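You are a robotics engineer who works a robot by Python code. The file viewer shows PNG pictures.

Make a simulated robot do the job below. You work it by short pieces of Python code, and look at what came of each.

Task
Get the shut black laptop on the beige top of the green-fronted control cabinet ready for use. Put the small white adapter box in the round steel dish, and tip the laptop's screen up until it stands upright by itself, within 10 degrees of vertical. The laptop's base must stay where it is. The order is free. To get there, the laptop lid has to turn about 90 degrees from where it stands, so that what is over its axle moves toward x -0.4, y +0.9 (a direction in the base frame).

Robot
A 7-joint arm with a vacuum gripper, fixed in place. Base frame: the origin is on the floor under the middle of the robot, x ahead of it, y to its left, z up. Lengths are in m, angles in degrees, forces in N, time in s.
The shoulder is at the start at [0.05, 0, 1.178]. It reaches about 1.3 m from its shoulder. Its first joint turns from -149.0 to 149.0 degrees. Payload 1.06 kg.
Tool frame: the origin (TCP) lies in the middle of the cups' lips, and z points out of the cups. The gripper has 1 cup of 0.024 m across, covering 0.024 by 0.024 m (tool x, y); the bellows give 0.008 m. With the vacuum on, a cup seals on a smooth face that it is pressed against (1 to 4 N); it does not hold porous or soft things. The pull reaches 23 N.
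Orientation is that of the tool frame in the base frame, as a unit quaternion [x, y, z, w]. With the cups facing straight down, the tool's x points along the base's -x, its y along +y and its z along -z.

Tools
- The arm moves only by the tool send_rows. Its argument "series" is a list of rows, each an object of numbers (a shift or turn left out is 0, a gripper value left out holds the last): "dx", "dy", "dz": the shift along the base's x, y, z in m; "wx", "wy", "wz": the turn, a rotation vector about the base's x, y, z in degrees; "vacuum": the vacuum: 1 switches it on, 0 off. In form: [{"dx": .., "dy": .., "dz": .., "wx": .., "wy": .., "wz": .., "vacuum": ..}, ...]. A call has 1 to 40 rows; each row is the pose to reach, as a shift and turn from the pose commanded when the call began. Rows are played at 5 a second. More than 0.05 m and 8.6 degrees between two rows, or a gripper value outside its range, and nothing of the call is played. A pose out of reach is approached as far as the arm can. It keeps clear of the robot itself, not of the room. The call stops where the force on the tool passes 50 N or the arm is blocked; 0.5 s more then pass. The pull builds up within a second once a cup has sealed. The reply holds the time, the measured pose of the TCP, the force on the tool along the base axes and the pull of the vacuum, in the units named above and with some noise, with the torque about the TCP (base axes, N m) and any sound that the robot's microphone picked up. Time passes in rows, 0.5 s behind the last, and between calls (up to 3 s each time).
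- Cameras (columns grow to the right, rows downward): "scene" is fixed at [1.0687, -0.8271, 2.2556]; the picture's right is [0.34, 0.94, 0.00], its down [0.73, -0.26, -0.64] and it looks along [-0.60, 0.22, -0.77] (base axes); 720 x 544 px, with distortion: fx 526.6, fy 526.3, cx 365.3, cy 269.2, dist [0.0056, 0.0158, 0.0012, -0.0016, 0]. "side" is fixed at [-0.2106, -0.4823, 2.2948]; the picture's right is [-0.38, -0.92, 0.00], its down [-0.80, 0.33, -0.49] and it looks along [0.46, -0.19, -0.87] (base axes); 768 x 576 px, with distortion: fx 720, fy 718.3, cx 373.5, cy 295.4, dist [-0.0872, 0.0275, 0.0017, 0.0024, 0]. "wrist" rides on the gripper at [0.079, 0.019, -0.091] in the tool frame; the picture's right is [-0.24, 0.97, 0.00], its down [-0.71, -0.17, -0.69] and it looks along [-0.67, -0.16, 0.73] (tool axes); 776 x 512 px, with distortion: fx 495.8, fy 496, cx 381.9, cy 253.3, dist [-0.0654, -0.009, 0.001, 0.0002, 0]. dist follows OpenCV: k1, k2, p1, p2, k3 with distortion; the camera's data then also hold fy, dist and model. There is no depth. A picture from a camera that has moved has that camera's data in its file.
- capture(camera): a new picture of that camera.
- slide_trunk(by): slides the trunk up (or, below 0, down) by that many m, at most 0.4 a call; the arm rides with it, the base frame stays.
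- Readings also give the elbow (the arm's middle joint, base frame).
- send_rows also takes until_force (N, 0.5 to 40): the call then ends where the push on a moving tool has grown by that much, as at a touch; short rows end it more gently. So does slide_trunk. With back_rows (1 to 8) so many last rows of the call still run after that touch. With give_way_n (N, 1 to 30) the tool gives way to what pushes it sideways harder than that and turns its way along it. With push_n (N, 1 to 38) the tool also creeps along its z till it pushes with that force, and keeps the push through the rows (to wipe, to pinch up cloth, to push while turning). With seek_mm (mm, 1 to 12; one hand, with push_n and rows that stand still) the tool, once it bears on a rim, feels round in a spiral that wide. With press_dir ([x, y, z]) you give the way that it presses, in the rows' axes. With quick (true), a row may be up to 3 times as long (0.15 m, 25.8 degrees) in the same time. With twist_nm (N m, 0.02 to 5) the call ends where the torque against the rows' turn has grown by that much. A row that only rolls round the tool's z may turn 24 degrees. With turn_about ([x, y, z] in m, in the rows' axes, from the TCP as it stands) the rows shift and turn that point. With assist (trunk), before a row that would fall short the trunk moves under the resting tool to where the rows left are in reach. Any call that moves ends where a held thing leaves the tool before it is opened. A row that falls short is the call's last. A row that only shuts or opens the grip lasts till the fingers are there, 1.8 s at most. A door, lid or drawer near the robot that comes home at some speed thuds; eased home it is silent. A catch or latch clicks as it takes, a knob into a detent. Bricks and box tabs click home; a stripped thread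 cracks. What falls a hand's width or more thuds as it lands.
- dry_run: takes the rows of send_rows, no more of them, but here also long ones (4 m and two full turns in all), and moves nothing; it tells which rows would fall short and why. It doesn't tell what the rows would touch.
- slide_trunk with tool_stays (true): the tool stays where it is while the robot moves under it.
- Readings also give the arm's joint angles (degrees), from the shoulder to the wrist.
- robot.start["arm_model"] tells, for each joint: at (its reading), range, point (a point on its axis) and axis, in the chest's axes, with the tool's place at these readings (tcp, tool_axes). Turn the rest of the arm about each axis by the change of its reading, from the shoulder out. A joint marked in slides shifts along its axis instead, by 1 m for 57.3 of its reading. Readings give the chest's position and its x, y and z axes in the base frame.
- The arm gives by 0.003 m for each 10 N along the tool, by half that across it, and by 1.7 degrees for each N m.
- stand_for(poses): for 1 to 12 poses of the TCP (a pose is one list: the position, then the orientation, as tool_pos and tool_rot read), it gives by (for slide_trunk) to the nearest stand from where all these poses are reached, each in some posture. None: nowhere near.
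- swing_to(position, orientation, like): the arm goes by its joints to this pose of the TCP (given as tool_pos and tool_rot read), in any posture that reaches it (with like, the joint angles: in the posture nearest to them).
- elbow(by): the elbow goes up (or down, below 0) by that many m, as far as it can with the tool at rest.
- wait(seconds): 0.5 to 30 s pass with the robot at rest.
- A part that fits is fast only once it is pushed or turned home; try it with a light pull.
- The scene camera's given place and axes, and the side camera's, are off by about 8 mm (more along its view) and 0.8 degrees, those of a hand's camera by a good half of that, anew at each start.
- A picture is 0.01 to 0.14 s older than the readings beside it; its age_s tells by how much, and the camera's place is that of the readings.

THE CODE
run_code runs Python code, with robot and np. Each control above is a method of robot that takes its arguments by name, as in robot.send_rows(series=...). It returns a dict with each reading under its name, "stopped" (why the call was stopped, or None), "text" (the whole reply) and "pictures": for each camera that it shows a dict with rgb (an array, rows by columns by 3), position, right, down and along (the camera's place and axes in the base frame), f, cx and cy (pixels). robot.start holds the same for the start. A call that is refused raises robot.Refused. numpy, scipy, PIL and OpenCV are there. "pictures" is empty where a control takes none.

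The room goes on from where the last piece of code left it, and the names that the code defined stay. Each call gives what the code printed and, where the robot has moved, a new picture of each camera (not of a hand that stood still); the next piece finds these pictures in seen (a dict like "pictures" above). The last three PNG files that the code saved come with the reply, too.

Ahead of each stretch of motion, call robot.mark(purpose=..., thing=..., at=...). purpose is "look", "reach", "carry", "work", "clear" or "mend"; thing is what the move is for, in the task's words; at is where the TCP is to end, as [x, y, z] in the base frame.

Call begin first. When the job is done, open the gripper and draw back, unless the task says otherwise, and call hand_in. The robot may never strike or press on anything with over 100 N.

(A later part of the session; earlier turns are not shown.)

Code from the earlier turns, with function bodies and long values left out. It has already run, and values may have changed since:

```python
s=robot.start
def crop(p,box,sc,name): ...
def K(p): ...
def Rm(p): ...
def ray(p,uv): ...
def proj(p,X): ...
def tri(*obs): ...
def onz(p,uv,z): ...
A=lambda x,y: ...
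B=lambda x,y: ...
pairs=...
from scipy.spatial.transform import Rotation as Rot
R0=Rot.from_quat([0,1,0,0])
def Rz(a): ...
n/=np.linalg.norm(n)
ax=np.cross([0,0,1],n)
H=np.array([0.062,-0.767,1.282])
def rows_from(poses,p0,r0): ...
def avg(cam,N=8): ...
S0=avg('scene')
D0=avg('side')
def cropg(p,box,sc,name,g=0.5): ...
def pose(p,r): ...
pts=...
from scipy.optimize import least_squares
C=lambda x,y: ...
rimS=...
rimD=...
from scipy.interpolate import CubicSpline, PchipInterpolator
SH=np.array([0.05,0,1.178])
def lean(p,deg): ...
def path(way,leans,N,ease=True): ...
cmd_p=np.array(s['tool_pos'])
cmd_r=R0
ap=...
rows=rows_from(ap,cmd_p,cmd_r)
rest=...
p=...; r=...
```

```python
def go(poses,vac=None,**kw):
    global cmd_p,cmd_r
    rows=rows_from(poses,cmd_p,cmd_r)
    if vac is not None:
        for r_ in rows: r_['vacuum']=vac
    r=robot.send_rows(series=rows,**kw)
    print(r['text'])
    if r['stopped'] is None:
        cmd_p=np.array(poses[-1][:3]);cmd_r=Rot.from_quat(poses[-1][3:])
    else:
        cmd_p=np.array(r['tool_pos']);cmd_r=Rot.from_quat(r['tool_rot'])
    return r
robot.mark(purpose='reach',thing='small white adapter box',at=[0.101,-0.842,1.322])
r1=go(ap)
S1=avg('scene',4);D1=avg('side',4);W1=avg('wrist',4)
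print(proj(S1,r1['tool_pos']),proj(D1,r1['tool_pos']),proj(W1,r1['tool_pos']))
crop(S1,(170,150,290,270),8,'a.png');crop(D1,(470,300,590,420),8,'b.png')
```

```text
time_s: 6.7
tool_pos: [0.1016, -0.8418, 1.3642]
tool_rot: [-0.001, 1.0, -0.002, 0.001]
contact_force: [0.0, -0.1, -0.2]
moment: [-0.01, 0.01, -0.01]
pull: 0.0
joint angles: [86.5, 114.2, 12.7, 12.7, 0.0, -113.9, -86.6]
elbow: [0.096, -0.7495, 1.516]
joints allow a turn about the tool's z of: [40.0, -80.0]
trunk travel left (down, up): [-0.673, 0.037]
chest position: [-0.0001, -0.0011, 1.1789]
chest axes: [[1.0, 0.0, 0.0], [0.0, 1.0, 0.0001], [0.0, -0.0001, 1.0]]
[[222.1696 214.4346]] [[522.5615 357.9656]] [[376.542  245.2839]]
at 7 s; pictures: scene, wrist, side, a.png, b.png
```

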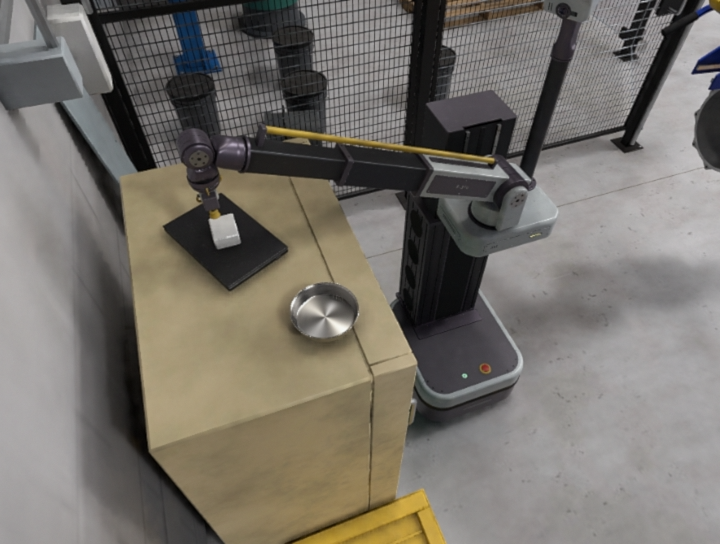

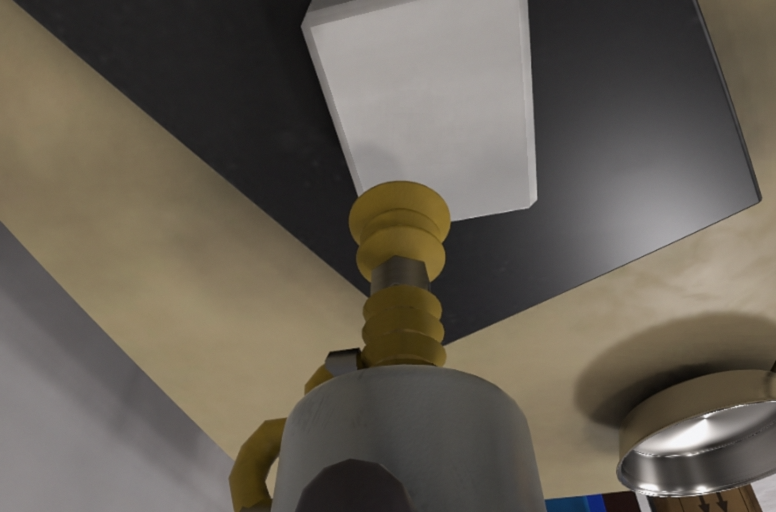

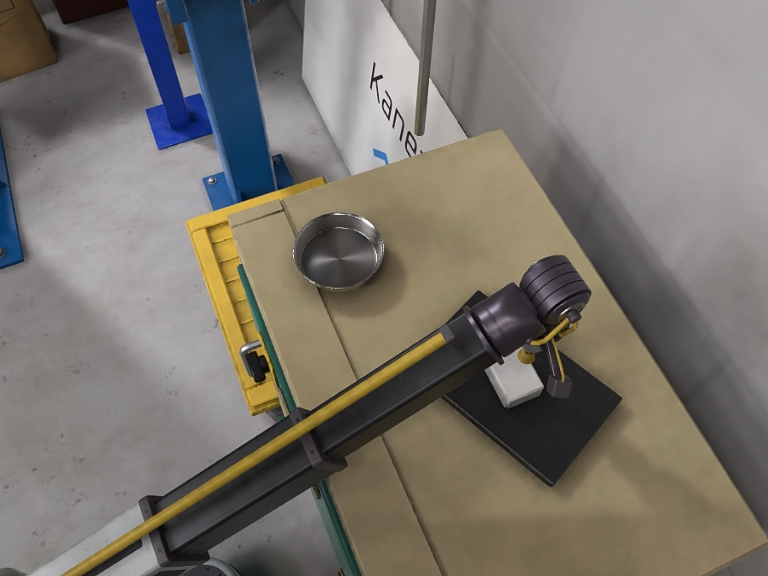

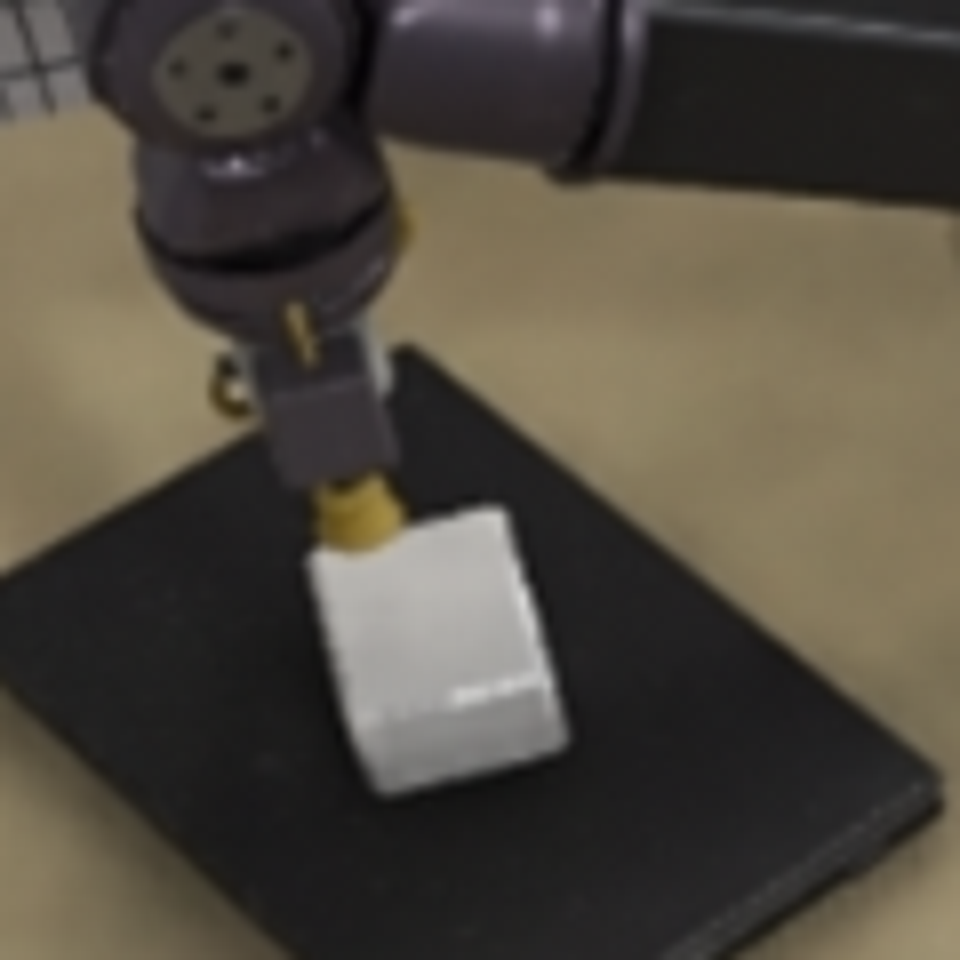

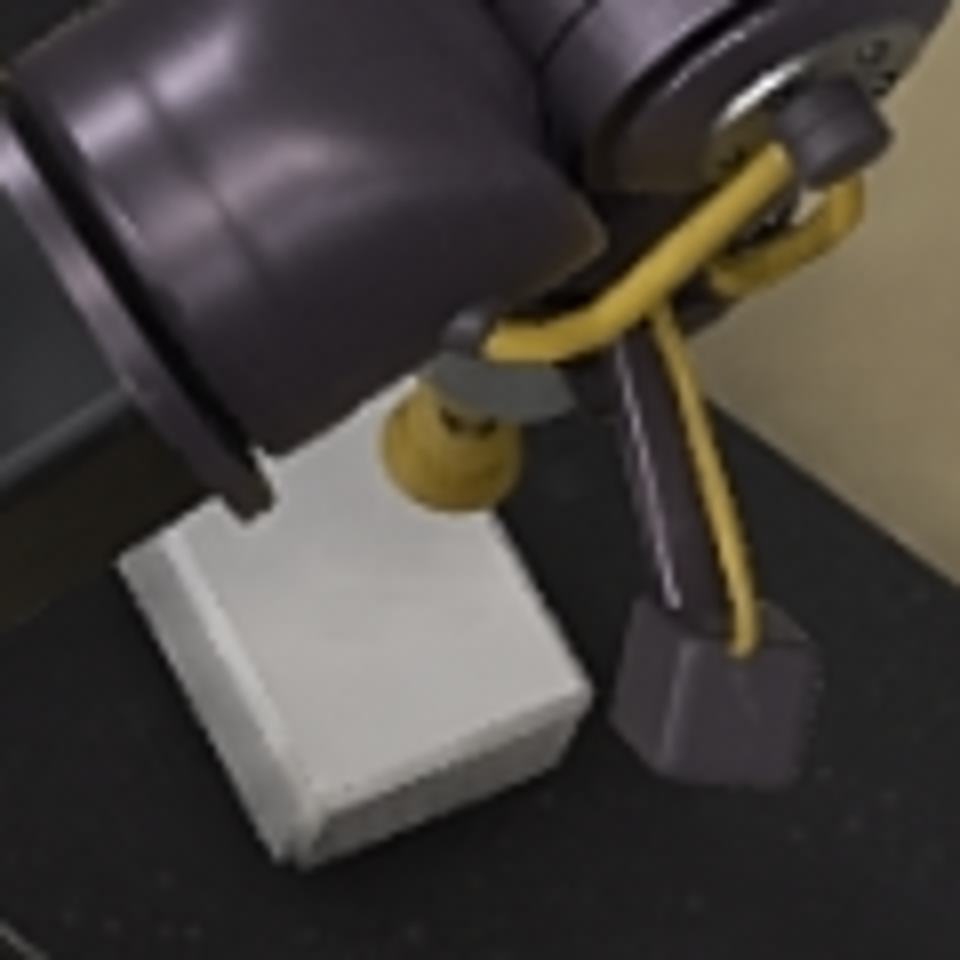

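```python
cropg(W1,(280,0,560,260),4,'a.png',0.7);cropg(W1,(640,0,776,260),4,'b.png',0.5);cropg(W1,(0,0,776,512),2,'c.png',0.5)
print(W1['position'],W1['right'],W1['down'],W1['along'])
```

```text
[ 0.0228 -0.821   1.4534] [ 0.2332  0.9724 -0.0061] [ 0.7083 -0.1655  0.6862] [ 0.6663 -0.1644 -0.7274]
at 7 s; pictures: a.png, b.png, c.png
```

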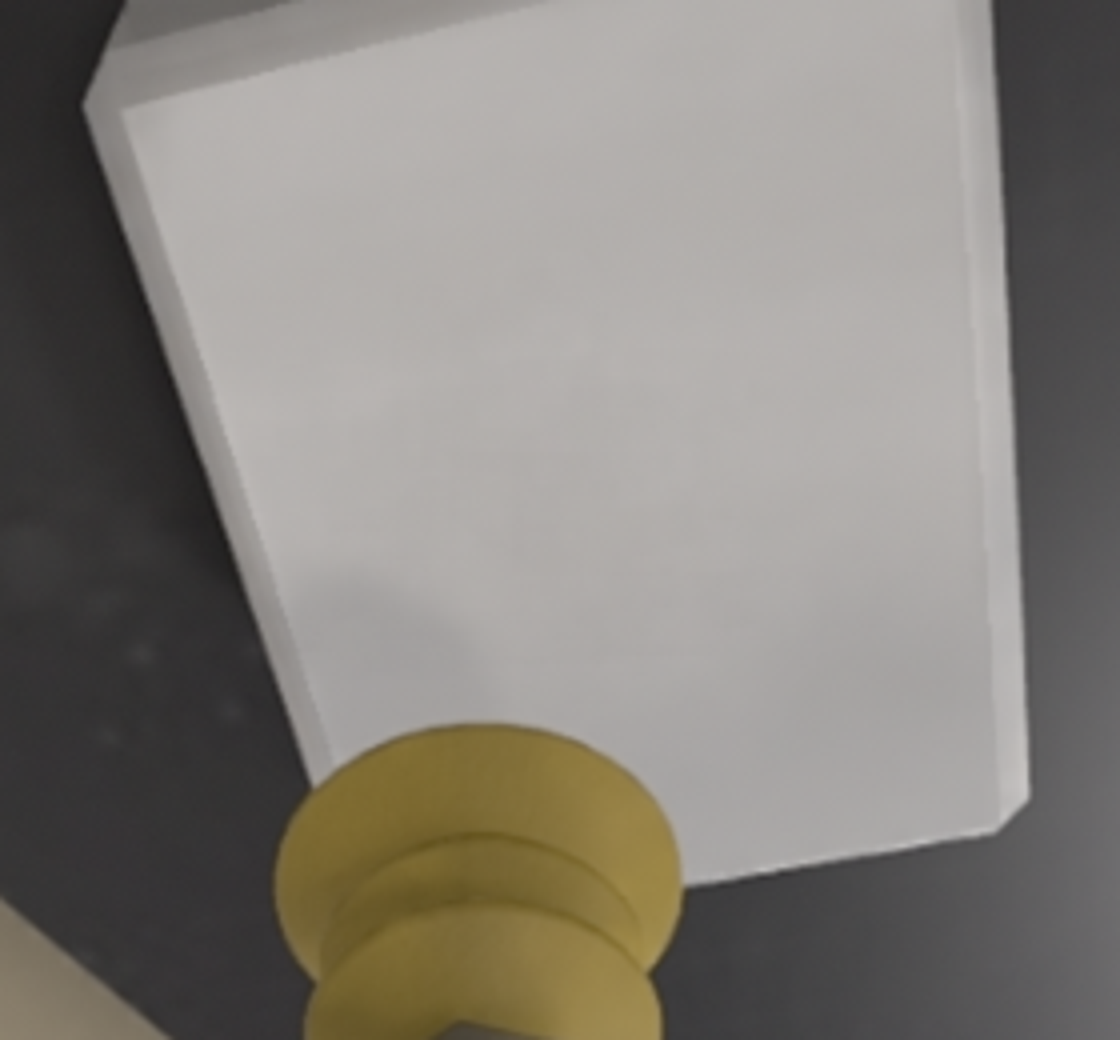

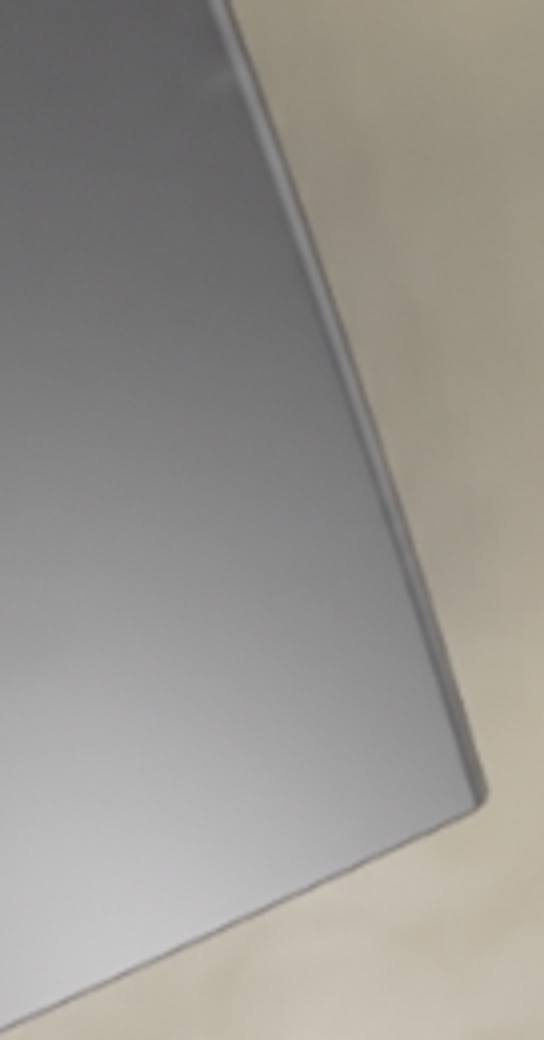

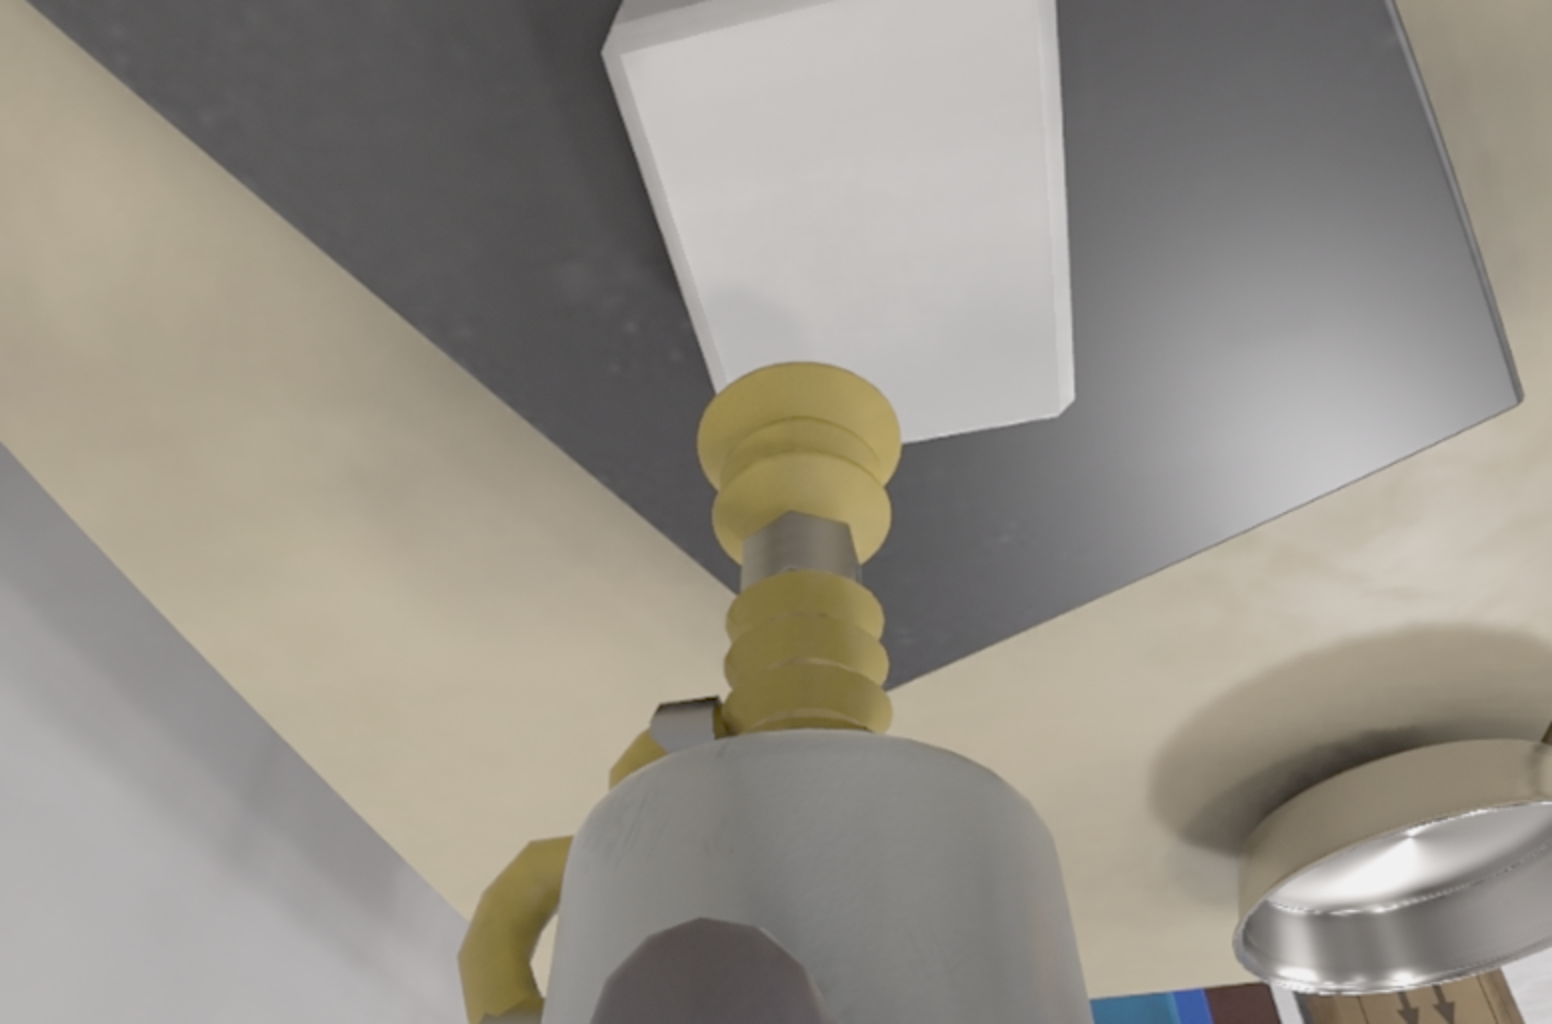

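```python
from scipy.ndimage import map_coordinates, gaussian_filter1d
def edge(p,a,b,N=10,w=4,lo=.1,hi=.9):
    g=np.asarray(p['rgb'],float)[...,0]; a=np.array(a,float);b=np.array(b,float)
    t=(b-a)/np.linalg.norm(b-a); nn=np.array([-t[1],t[0]]); out=[]; ss=np.arange(-w,w+.01,.1)
    for u in np.linspace(lo,hi,N):
        c=a+(b-a)*u
        pr=np.mean([map_coordinates(g,((c+k*t)[None]+ss[:,None]*nn).T[::-1],order=1,mode='nearest') for k in (-2,-1,0,1,2)],0)
        d=np.abs(gaussian_filter1d(pr,7,order=1)); out.append(c+ss[d.argmax()]*nn)
    return np.array(out)
Ls={k:pairs[k][0] for k in pairs};Ld={k:pairs[k][1] for k in pairs}
# edges: 0 hinge(+n) 1 +u end 2 free(-n) 3 -u end ; level top/bot
E=[('s',S0,0,'t',edge(S0,Ls['L1'],Ls['L2'])),('s',S0,3,'t',edge(S0,Ls['L1'],Ls['L4'])),
('s',S0,1,'b',edge(S0,A(738,405),A(450,604),w=2,lo=.35)),('s',S0,2,'b',edge(S0,A(122,300),A(447,604),w=2)),
('d',D0,1,'t',edge(D0,Ld['L2'],Ld['L3'])),('d',D0,2,'t',edge(D0,Ld['L3'],Ld['L4'])),('d',D0,0,'b',edge(D0,B(135,497),B(850,1085),w=2)),
('w',W1,2,'t',edge(W1,(15,0),(368,295),w=7)),('w',W1,1,'t',edge(W1,(446,344),(759,203),w=7)),('w',W1,0,'t',edge(W1,(698,0),(762,197),w=5))]
Wa=lambda x,y:(280+x/4-.5,y/4-.5)
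def adj(p,x):
    q=dict(p);R=Rm(p);q['position']=np.array(p['position'])+R.T@x[:3]
    R2=Rot.from_rotvec(x[3:6]).as_matrix()@R;q['right'],q['down'],q['along']=R2;return q
PT={'dish':[('s',S0,A(926,736),.5),('d',D0,C(778,473),.5),('w',W1,(705,418),1.5)],
'a4':[('s',S0,A(345,245),1),('d',D0,B(814,581),1),('w',W1,Wa(122,110),1)],
'a2':[('s',S0,A(487,323),1),('d',D0,B(533,432),1),('w',W1,Wa(999,832),1)],
'a1':[('s',S0,A(460,217),1),('d',D0,B(646,648),1)],'a3':[('s',S0,A(380,348),1),('d',D0,B(698,365),1)]}
KN=[('s',S0,s['tool_pos'],(559.8,486),1),('d',D0,s['tool_pos'],(107.3,175.5),1),('s',S1,r1['tool_pos'],(214.5,214.5),.6),('d',D1,r1['tool_pos'],(526,355.75),.5)]
lip=[Wa(*q) for q in [(275,885),(290,820),(340,765),(410,732),(480,722),(550,732),(620,770),(668,825),(683,885),(670,940),(290,940)]]
keys=list(PT)
extra=[]
def unpack(x): return {'s':x[0:6],'d':x[6:12],'w':x[12:18]},x[18:25],x[25:].reshape(-1,3)
def res(x,verbose=False):
    c,L,X=unpack(x);r=[]
    for k,sc in (('s',1),('d',1),('w',.6)): r+=list(c[k][:3]/(np.array([.008,.008,.012])*sc))+list(c[k][3:]/(np.radians(.8)*sc))
    u=np.array([np.cos(L[2]),np.sin(L[2]),0]);nn=np.array([-u[1],u[0],0])
    for k,p,e,lv,pts in E:
        q=adj(p,c[k]);z=L[5]-.0005 if lv=='t' else L[6]
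        c0=np.array([L[0],L[1],z]);P,d=[(c0+nn*L[4]/2,u),(c0+u*L[3]/2,nn),(c0-nn*L[4]/2,u),(c0-u*L[3]/2,nn)][e]
        m=np.cross(P-q['position'],d);m/=np.linalg.norm(m)
        rr=[m@ray(q,uv)[1]*p['f']/(2.5 if k=='w' else 1) for uv in pts];r+=rr
        if verbose: print(k,e,lv,np.round(rr,1))
    for i,kk in enumerate(keys):
        for k,p,uv,sg in PT[kk]:
            rr=(proj(adj(p,c[k]),X[i])[0]-uv)/sg;r+=list(rr)
            if verbose: print(kk,k,rr)
    for k,p,P,uv,sg in KN:
        rr=(proj(adj(p,c[k]),P)[0]-uv)/sg;r+=list(rr)
        if verbose: print('tcp',k,rr)
    q=adj(W1,c['w']);T=np.array(r1['tool_pos'])
    rr=[(np.linalg.norm(onz(q,uv,T[2])-T)-.012)/.0005 for uv in lip];r+=rr
    if verbose: print('lip',np.round(rr,1))
    for f in extra: r+=list(f(c,L,X))
    return np.array(r)
x0=np.r_[np.zeros(18),.1,-.847,np.radians(25),.277,.177,1.287,1.272,np.concatenate([tri(*[(o[1],o[2]) for o in PT[k][:2]])[0] for k in keys])]
f=least_squares(res,x0,x_scale=.01);res(f.x,True);c,L,X=unpack(f.x)
print(c,L,np.degrees(L[2]),X,X[1:].mean(0));print(np.sqrt(np.diag(np.linalg.inv(f.jac.T@f.jac)))[18:28])
```

```text
s 0 t [ 0.   0.  -0.   0.  -0.  -0.1 -0.1 -0.1  0.  -0.1]
s 3 t [ 0.   0.   0.   0.  -0.1  0.  -0.  -0.  -0.  -0. ]
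s 1 b [-0.1 -0.1 -0.1 -0.1 -0.1 -0.1 -0.1 -0.1 -0.  -0. ]
s 2 b [ 0.2 -0.   0.  -0.1  0.   0.1 -0.  -0.   0.   0.1]
d 1 t [-0.1 -0.1  0.  -0.   0.1  0.  -0.  -0.1  0.2  0.2]
d 2 t [-0.1  0.1  0.  -0.   0.1 -0.1  0.  -0.   0.1  0.1]
d 0 b [-0.2 -0.  -0.2 -0.1 -0.1 -0.1 -0.   0.  -0.  -0. ]
w 2 t [-0.  -0.   0.  -0.  -0.  -0.  -0.1 -0.1 -0.  -0. ]
w 1 t [-0.1  0.   0.1  0.1  0.2  0.3 -0.4 -0.4  0.3  0.3]
w 0 t [0.1 0.1 0.  0.1 0.  0.  0.1 0.1 0.1 0.1]
dish s [-0.0532 -0.1082]
dish d [-0.169   0.0409]
dish w [-0.2019  0.0417]
a4 s [ 0.7671 -0.0523]
a4 d [-0.2719 -0.4765]
a4 w [-0.1191 -0.0701]
a2 s [ 0.098  -0.0651]
a2 d [ 0.1683 -0.574 ]
a2 w [ 0.0433 -0.1189]
a1 s [-0.0513 -0.0042]
a1 d [-0.0297  0.0072]
a3 s [-1.0129 -0.1064]
a3 d [-0.64    0.1679]
tcp s [-0.1545 -0.1215]
tcp d [-0.114   0.0331]
tcp s [0.0138 0.0431]
tcp d [0.3719 0.5512]
lip [ 0.2  0.3  0.3  0.2  0.2  0.2 -0.3 -0.1  0.3  0.7  0.1]
{'s': array([ 0.0015, -0.    ,  0.0128, -0.001 , -0.0096, -0.0017]), 'd': array([0.0025, 0.0019, 0.001 , 0.0019, 0.0073, 0.0042]), 'w': array([-0.0048,  0.0059,  0.0028, -0.0034,  0.005 ,  0.0035])} [ 0.0994 -0.8346  0.4372  0.2781  0.1774  1.2861  1.2695] 25.05069445953534 [[ 0.41   -0.6715  1.2756]
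 [ 0.0655 -0.8572  1.3225]
 [ 0.1398 -0.804   1.3214]
 [ 0.0649 -0.8023  1.3227]
 [ 0.1394 -0.8573  1.3232]] [ 0.1024 -0.8302  1.3224]
[0.0012 0.0009 0.0042 0.0032 0.0014 0.0015 0.0021 0.0013 0.001  0.0016]
at 7 s; pictures: none, as the robot has not moved
```

```python
robot.mark(purpose='reach',thing='small white adapter box',at=[0.102,-0.830,1.32])
ps=[pose(p,R0) for p in [[.1015,-.836,1.356],[.102,-.832,1.346],[.102,-.8303,1.336],[.102,-.8303,1.328]]+[[.102,-.8303,z] for z in np.arange(1.325,1.3125,-.002)]]
r2=go(ps,vac=1,until_force=2.0)
print(r2['stopped'])
```

```text
time_s: 9.2
tool_pos: [0.1003, -0.8305, 1.3245]
tool_rot: [-0.001, 1.0, 0.002, 0.001]
contact_force: [0.8, -0.1, 0.4]
moment: [-0.01, -0.01, -0.02]
pull: 23.6
joint angles: [86.5, 112.3, 12.0, 12.0, 0.2, -112.4, -86.5]
elbow: [0.097, -0.7377, 1.4806]
joints allow a turn about the tool's z of: [40.0, -80.0]
trunk travel left (down, up): [-0.673, 0.037]
chest position: [-0.0001, -0.001, 1.1789]
chest axes: [[1.0, 0.0, 0.0], [0.0, 1.0, 0.0001], [0.0, -0.0001, 1.0]]
stopped in row 6: the force on the tool changed by as much as was asked; the commanded pose now lies on the row's line, as far along as the tool got
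stopped in row 6: the force on the tool changed by as much as was asked; the commanded pose now lies on the row's line, as far along as the tool got
at 9 s; pictures: scene, wrist, side
```

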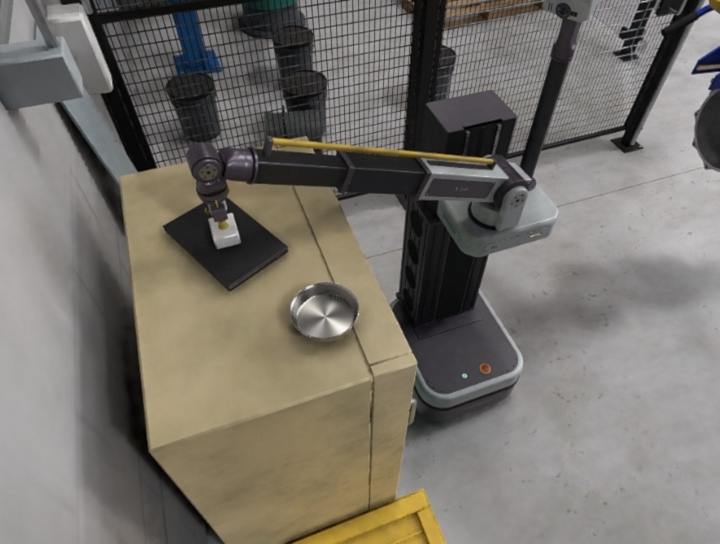

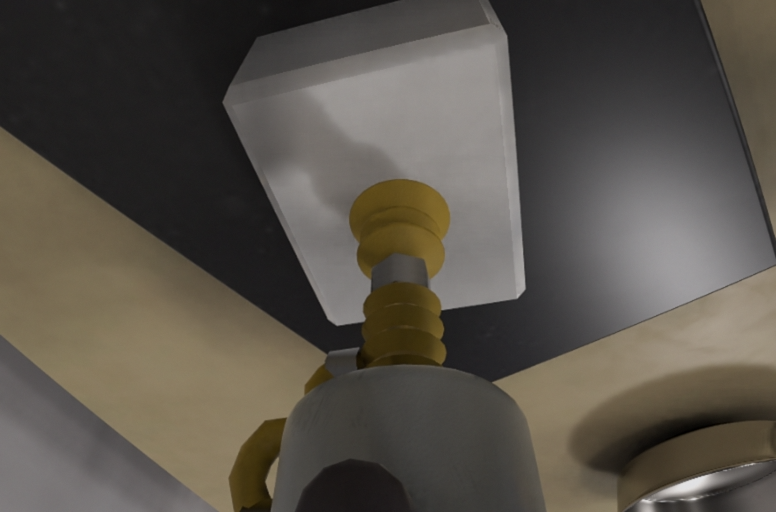

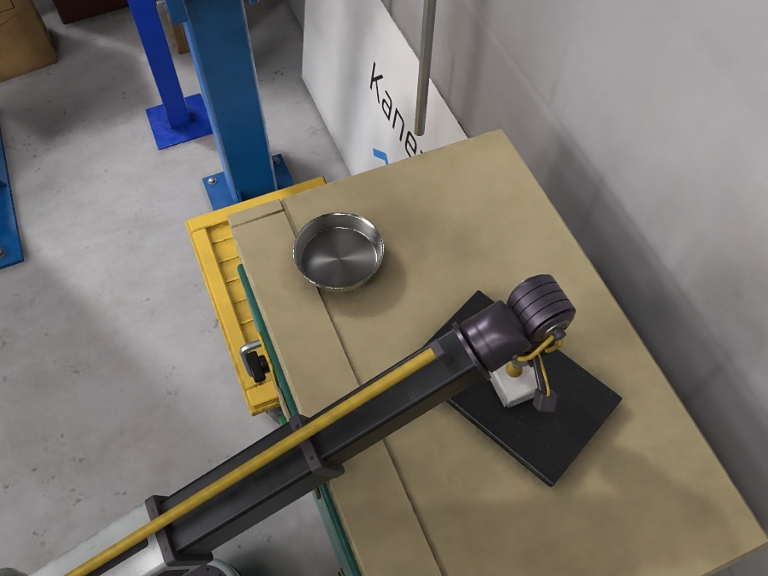

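```python
W2=avg('wrist',3)
cmd_p=np.array([.102,-.8303,1.3245]);cmd_r=R0
cp=path([cmd_p,[.103,-.830,1.345],[.15,-.808,1.369],[.28,-.742,1.376],[.385,-.685,1.373],[.409,-.672,1.352],[.41,-.6715,1.325]],[0,0,2,5,5,2.5,0],20)
t=robot.dry_run(series=rows_from(cp,cmd_p,cmd_r))['text'];print(t)
if t.startswith('every'):
    robot.mark(purpose='carry',thing='small white adapter box',at=[0.41,-0.6715,1.313])
    r3=go(cp,vac=1)
```

```text
every row is in reach
time_s: 13.7
tool_pos: [0.41, -0.6724, 1.3268]
tool_rot: [0.0, 1.0, 0.0, -0.001]
contact_force: [0.0, 0.5, -2.0]
moment: [0.02, 0.03, -0.01]
pull: 22.9
joint angles: [61.8, 114.2, 10.2, 10.2, -0.1, -114.2, -61.7]
elbow: [0.3668, -0.5911, 1.4801]
joints allow a turn about the tool's z of: [10.0, -110.0]
trunk travel left (down, up): [-0.673, 0.037]
chest position: [-0.0, -0.0011, 1.1789]
chest axes: [[1.0, 0.0, -0.0001], [0.0, 1.0, 0.0002], [0.0001, -0.0002, 1.0]]
at 14 s; pictures: scene, wrist, side
```

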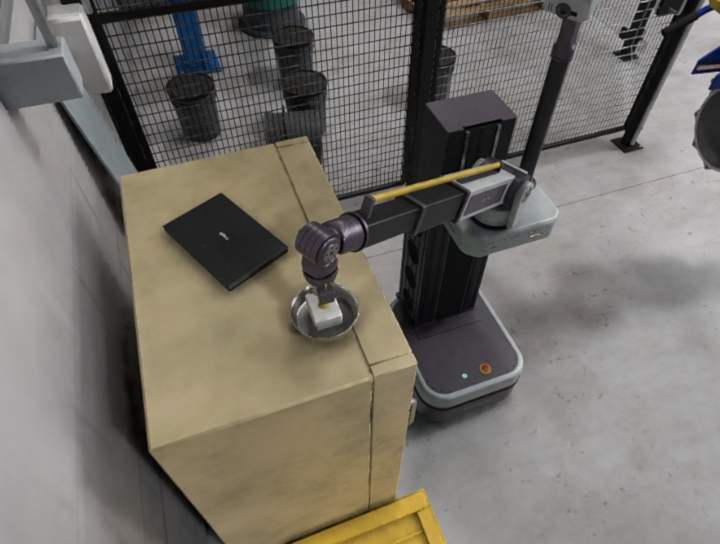

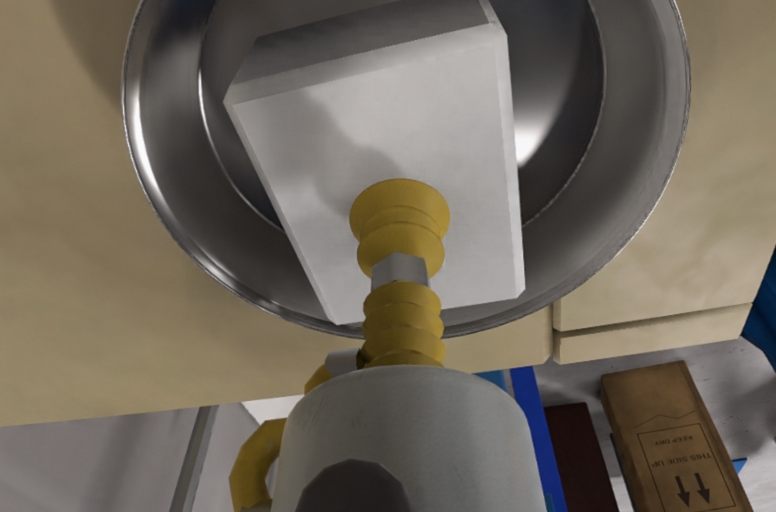

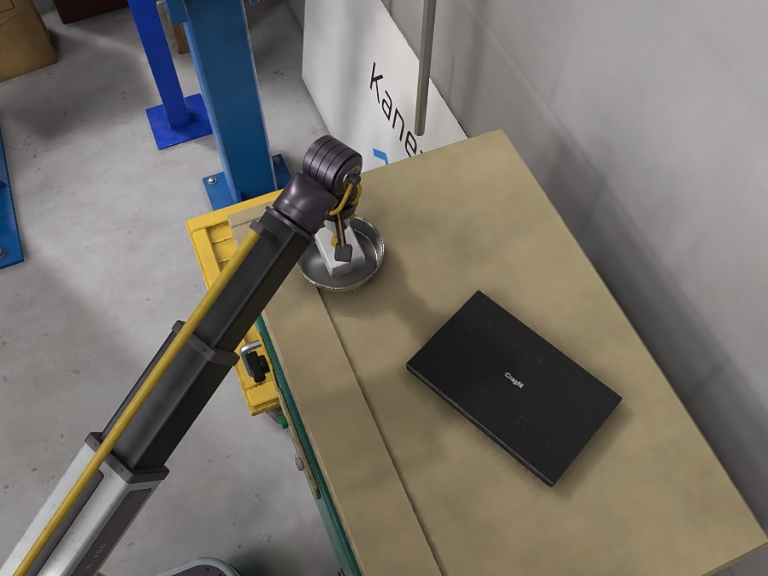

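```python
ps=[pose([.41,-.6715,z],R0) for z in np.arange(1.322,1.303,-.002)]
r4=go(ps,vac=1,until_force=2.0)
```

```text
time_s: 15.7
tool_pos: [0.4093, -0.6718, 1.3153]
tool_rot: [0.0, 1.0, 0.0, -0.001]
contact_force: [-0.4, 0.4, -2.6]
moment: [0.01, 0.0, -0.04]
pull: 23.0
joint angles: [61.8, 113.5, 10.0, 10.0, -0.1, -113.5, -61.8]
elbow: [0.3651, -0.5879, 1.4689]
joints allow a turn about the tool's z of: [10.0, -110.0]
trunk travel left (down, up): [-0.673, 0.037]
chest position: [-0.0, -0.001, 1.1789]
chest axes: [[1.0, 0.0, -0.0001], [0.0, 1.0, 0.0001], [0.0001, -0.0001, 1.0]]
stopped in row 8: the force on the tool changed by as much as was asked; the commanded pose now lies on the row's line, as far along as the tool got
at 16 s; pictures: scene, wrist, side
```

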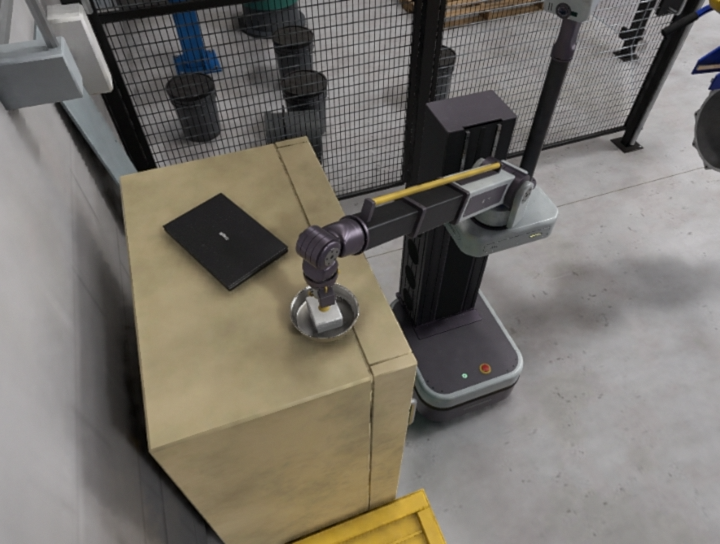

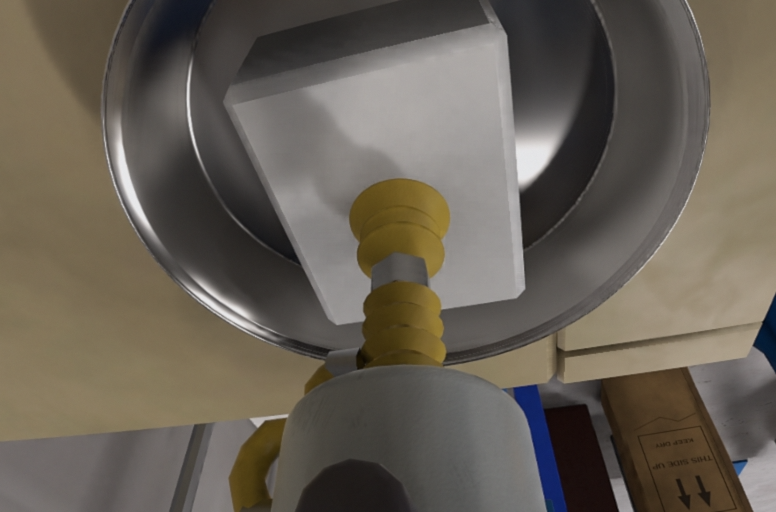

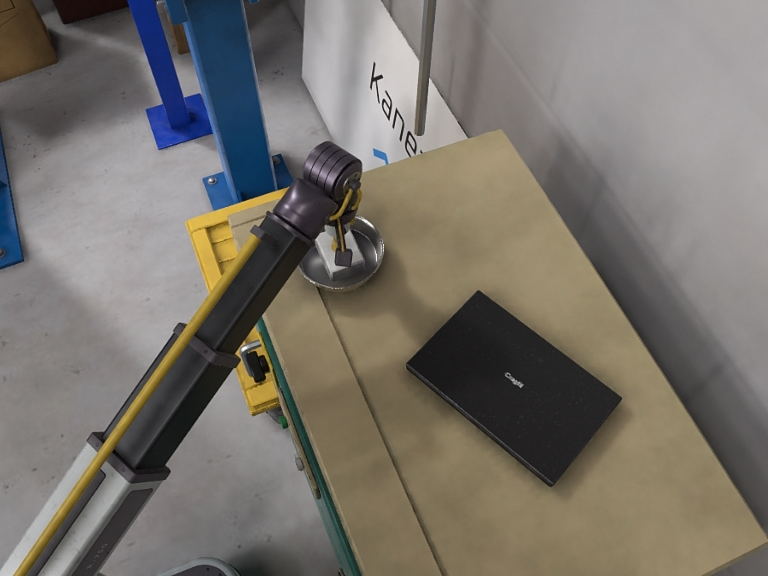

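```python
cmd_p=np.array([.41,-.6715,1.3153]);cmd_r=R0
u=np.array([np.cos(L[2]),np.sin(L[2]),0]);n=np.array([-u[1],u[0],0]);ax=np.cross([0,0,1],n)
G=np.array([L[0],L[1],0])-n*(L[4]/2-0.023);print(G)
robot.mark(purpose='clear',thing='small white adapter box',at=[0.41,-0.6715,1.3143])
r5=go([pose([.41,-.6715,1.3143],R0)]*2,vac=0)
if r5['pull']<2:
    lp=path([cmd_p,[.409,-.672,1.331],[.37,-.70,1.347],[.26,-.79,1.342],[G[0]+.015,G[1]+.012,1.32],[G[0],G[1],1.302]],[0,1,3,2,0,0],17)
    t=robot.dry_run(series=rows_from(lp,cmd_p,cmd_r))['text'];print(t)
    if t.startswith('every'):
        robot.mark(purpose='reach',thing="laptop's screen (lid)",at=[float(G[0]),float(G[1]),1.287])
        r6=go(lp,vac=0)
```

```text
[ 0.1272 -0.8942  0.    ]
time_s: 16.4
tool_pos: [0.4095, -0.6702, 1.3135]
tool_rot: [0.0, 1.0, 0.0, -0.001]
contact_force: [-0.7, 0.2, 0.3]
moment: [0.03, -0.04, -0.03]
pull: 0.1
joint angles: [61.8, 113.4, 10.0, 10.0, -0.1, -113.4, -61.8]
elbow: [0.3645, -0.5855, 1.4669]
joints allow a turn about the tool's z of: [10.0, -110.0]
trunk travel left (down, up): [-0.673, 0.037]
chest position: [-0.0001, -0.001, 1.1789]
chest axes: [[1.0, 0.0, 0.0], [0.0, 1.0, 0.0001], [0.0, -0.0001, 1.0]]
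every row is in reach
time_s: 20.3
tool_pos: [0.1261, -0.893, 1.3004]
tool_rot: [0.0, 1.0, 0.001, 0.002]
contact_force: [0.9, 1.1, 0.0]
moment: [0.01, 0.04, 0.02]
pull: 0.0
joint angles: [85.2, 109.3, 13.5, 13.5, 0.3, -109.5, -85.1]
elbow: [0.1185, -0.8002, 1.459]
joints allow a turn about the tool's z of: [250.0, -80.0]
trunk travel left (down, up): [-0.673, 0.037]
chest position: [-0.0001, -0.0011, 1.1789]
chest axes: [[1.0, 0.0, 0.0], [0.0, 1.0, 0.0002], [0.0, -0.0002, 1.0]]
at 20 s; pictures: scene, wrist, side
```

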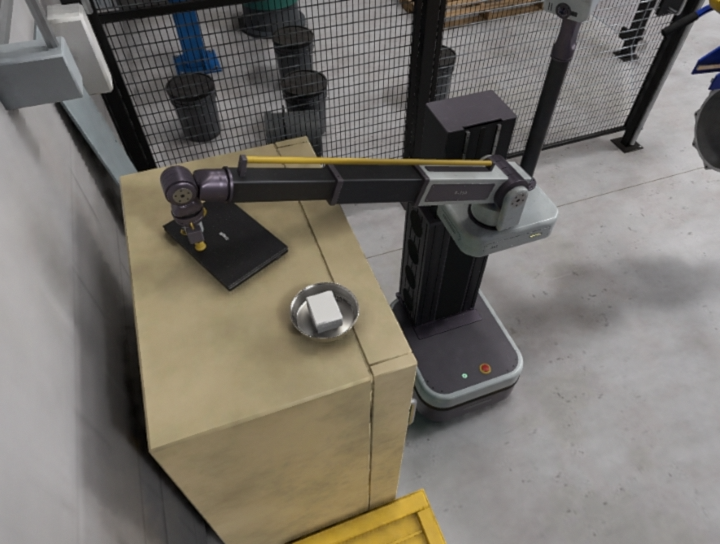

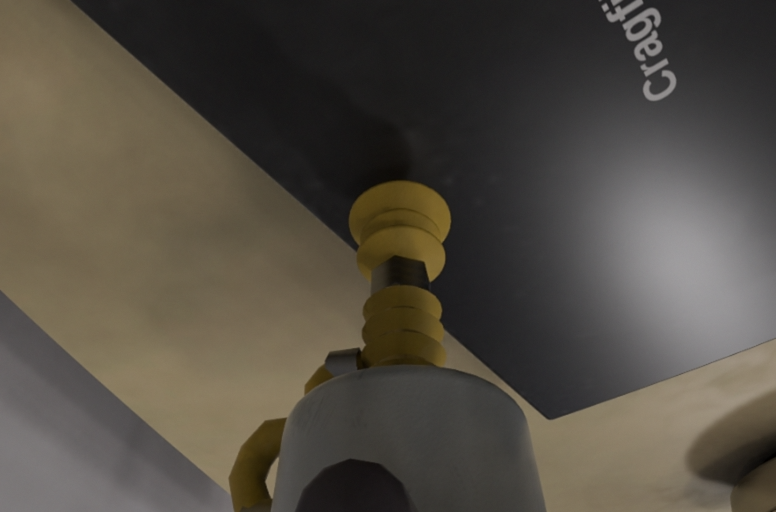

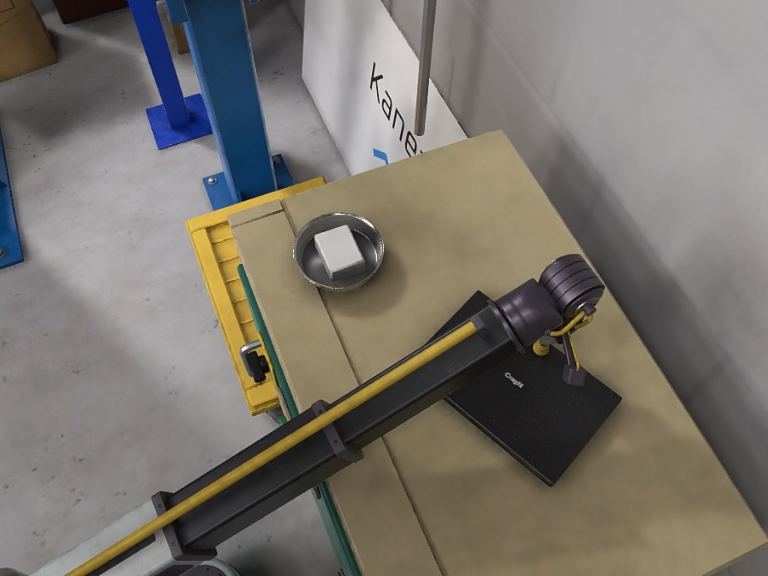

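```python
caps=[robot.capture(camera='wrist') for _ in range(10)]
print(caps[0].keys())
if 'contact_force' in caps[0]:
    Fs=np.array([q['contact_force'] for q in caps]);print(Fs.mean(0),Fs.std(0),[q['time_s'] for q in caps]);F0=Fs.mean(0)
W3=avg('wrist',3);q=adj(W3,c['w'])
e=edge(W3,(72,0),(352,246),w=6)
de=[(onz(q,uv,1.287)-G)@n for uv in e];print(np.round(de,4))
print(onz(q,(550,419),1.287), np.array([L[0],L[1],0])-n*L[4]/2+u*L[3]/2)
if np.mean(de)<-0.018:
    ps=[pose([G[0],G[1],z],R0) for z in [1.298,1.294]+list(np.arange(1.291,1.278,-.002))]
    r7=go(ps,vac=1,until_force=2.0)
```

```text
dict_keys(['stopped', 'text', 'taken', 'pictures'])
[-0.0218 -0.0218 -0.0218 -0.0218 -0.0218 -0.0218 -0.0218 -0.0218 -0.0218
 -0.0218]
[ 0.2584 -0.8559  1.287 ] [ 0.2629 -0.8561  0.    ]
time_s: 21.9
tool_pos: [0.1258, -0.8945, 1.2883]
tool_rot: [0.0, 1.0, 0.001, 0.002]
contact_force: [0.9, -0.7, 0.0]
moment: [-0.05, 0.05, -0.01]
pull: 23.1
joint angles: [85.2, 108.7, 13.4, 13.4, 0.2, -108.8, -85.1]
elbow: [0.1182, -0.7977, 1.45]
joints allow a turn about the tool's z of: [250.0, -80.0]
trunk travel left (down, up): [-0.673, 0.037]
chest position: [-0.0001, -0.0009, 1.1789]
chest axes: [[1.0, 0.0, 0.0], [0.0, 1.0, 0.0], [0.0, 0.0, 1.0]]
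stopped in row 5: the force on the tool changed by as much as was asked; the commanded pose now lies on the row's line, as far along as the tool got
at 22 s; pictures: scene, wrist, side
```

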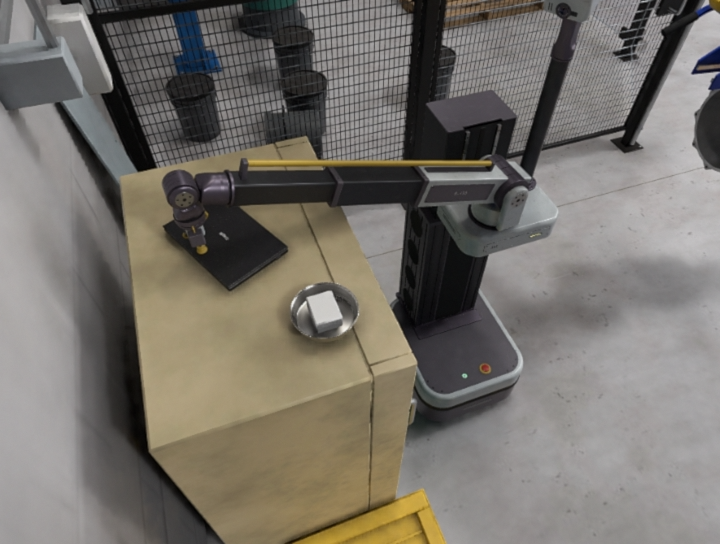

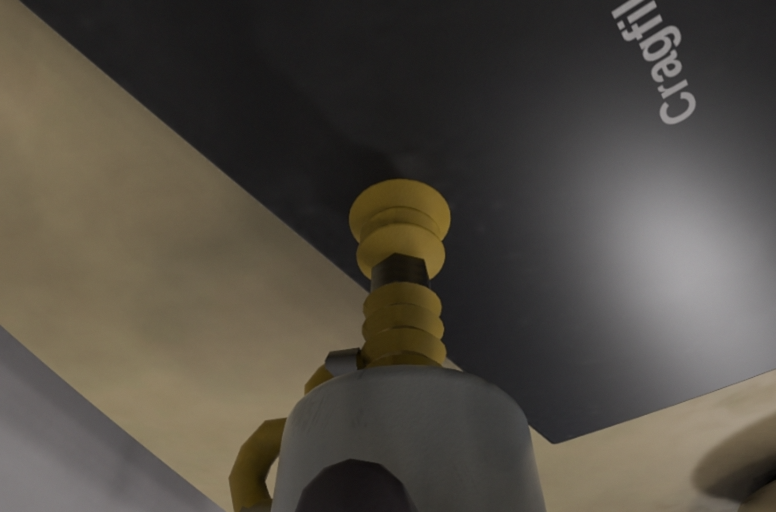

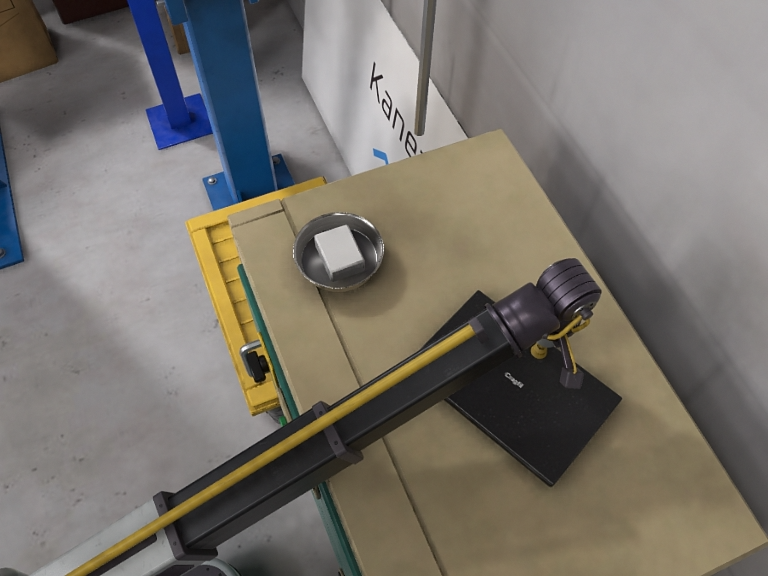

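```python
W4=avg('wrist',3);S4=avg('scene',4);D4=avg('side',4)
cmd_p=np.array([G[0],G[1],1.2883]);cmd_r=R0
G0=np.array([0.1265,-0.8943,1.2883])
H=np.array([G0[0],G0[1],1.2835])+n*0.151
def arc(a,dr=0):
    r=Rot.from_rotvec(ax*np.radians(a)); return pose(H+r.apply(G0-H-n*dr),r*R0)
def ease(a,b,N):
    v=np.minimum(1,np.minimum((np.arange(N)+.8)/2.5,(N-np.arange(N)-.2)/2.5));return a+(b-a)*np.cumsum(v)/v.sum()
def rep(r):
    R=Rot.from_quat(r['tool_rot'])*R0.inv();a=np.degrees(R.as_rotvec())@ax
    F=np.array(r['contact_force']);p=np.array(r['tool_pos'])-H
    print('ang',a,'F radial(out)',F@R.apply(-n),'F normal',F@R.apply([0,0,1]),'F axis',F@ax,'M',np.array(r['moment'])@ax,'p',p@n,p[2],p@ax,'rad',np.hypot(p@n,p[2]))
print(robot.dry_run(series=rows_from([arc(a) for a in range(5,91,5)],cmd_p,cmd_r))['text'])
robot.mark(purpose='work',thing="laptop's screen (lid)",at=arc(90)[:3])
r8=go([arc(a) for a in ease(0,25,11)],vac=1);rep(r8)
S5=avg('scene',4);D5=avg('side',4);W5=avg('wrist',3)
cropg(S5,(150,180,300,300),7,'a.png',.6);cropg(D5,(400,280,640,500),5,'b.png',.6)
```

```text
every row is in reach
time_s: 24.4
tool_pos: [0.1198, -0.8782, 1.3532]
tool_rot: [0.0, 0.976, -0.196, 0.092]
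contact_force: [1.5, 1.4, -6.3]
moment: [-0.05, 0.01, -0.01]
pull: 23.2
joint angles: [87.6, 113.4, 11.4, 11.4, 9.3, -90.1, -85.6]
elbow: [0.0809, -0.7149, 1.4847]
joints allow a turn about the tool's z of: [250.0, -80.0]
trunk travel left (down, up): [-0.673, 0.037]
chest position: [0.0001, -0.0011, 1.1789]
chest axes: [[1.0, 0.0002, -0.0002], [-0.0002, 1.0, 0.0002], [0.0002, -0.0002, 1.0]]
ang 25.016070274348394 F radial(out) -3.2381749561841735 F normal -5.442592770467134 F axis -1.9516882364520434 M 0.04106247545739765 p -0.13357755666184573 0.06969999999999987 -0.0007473072519419495 rad 0.15066868833220984
at 24 s; pictures: scene, wrist, side, a.png, b.png
```

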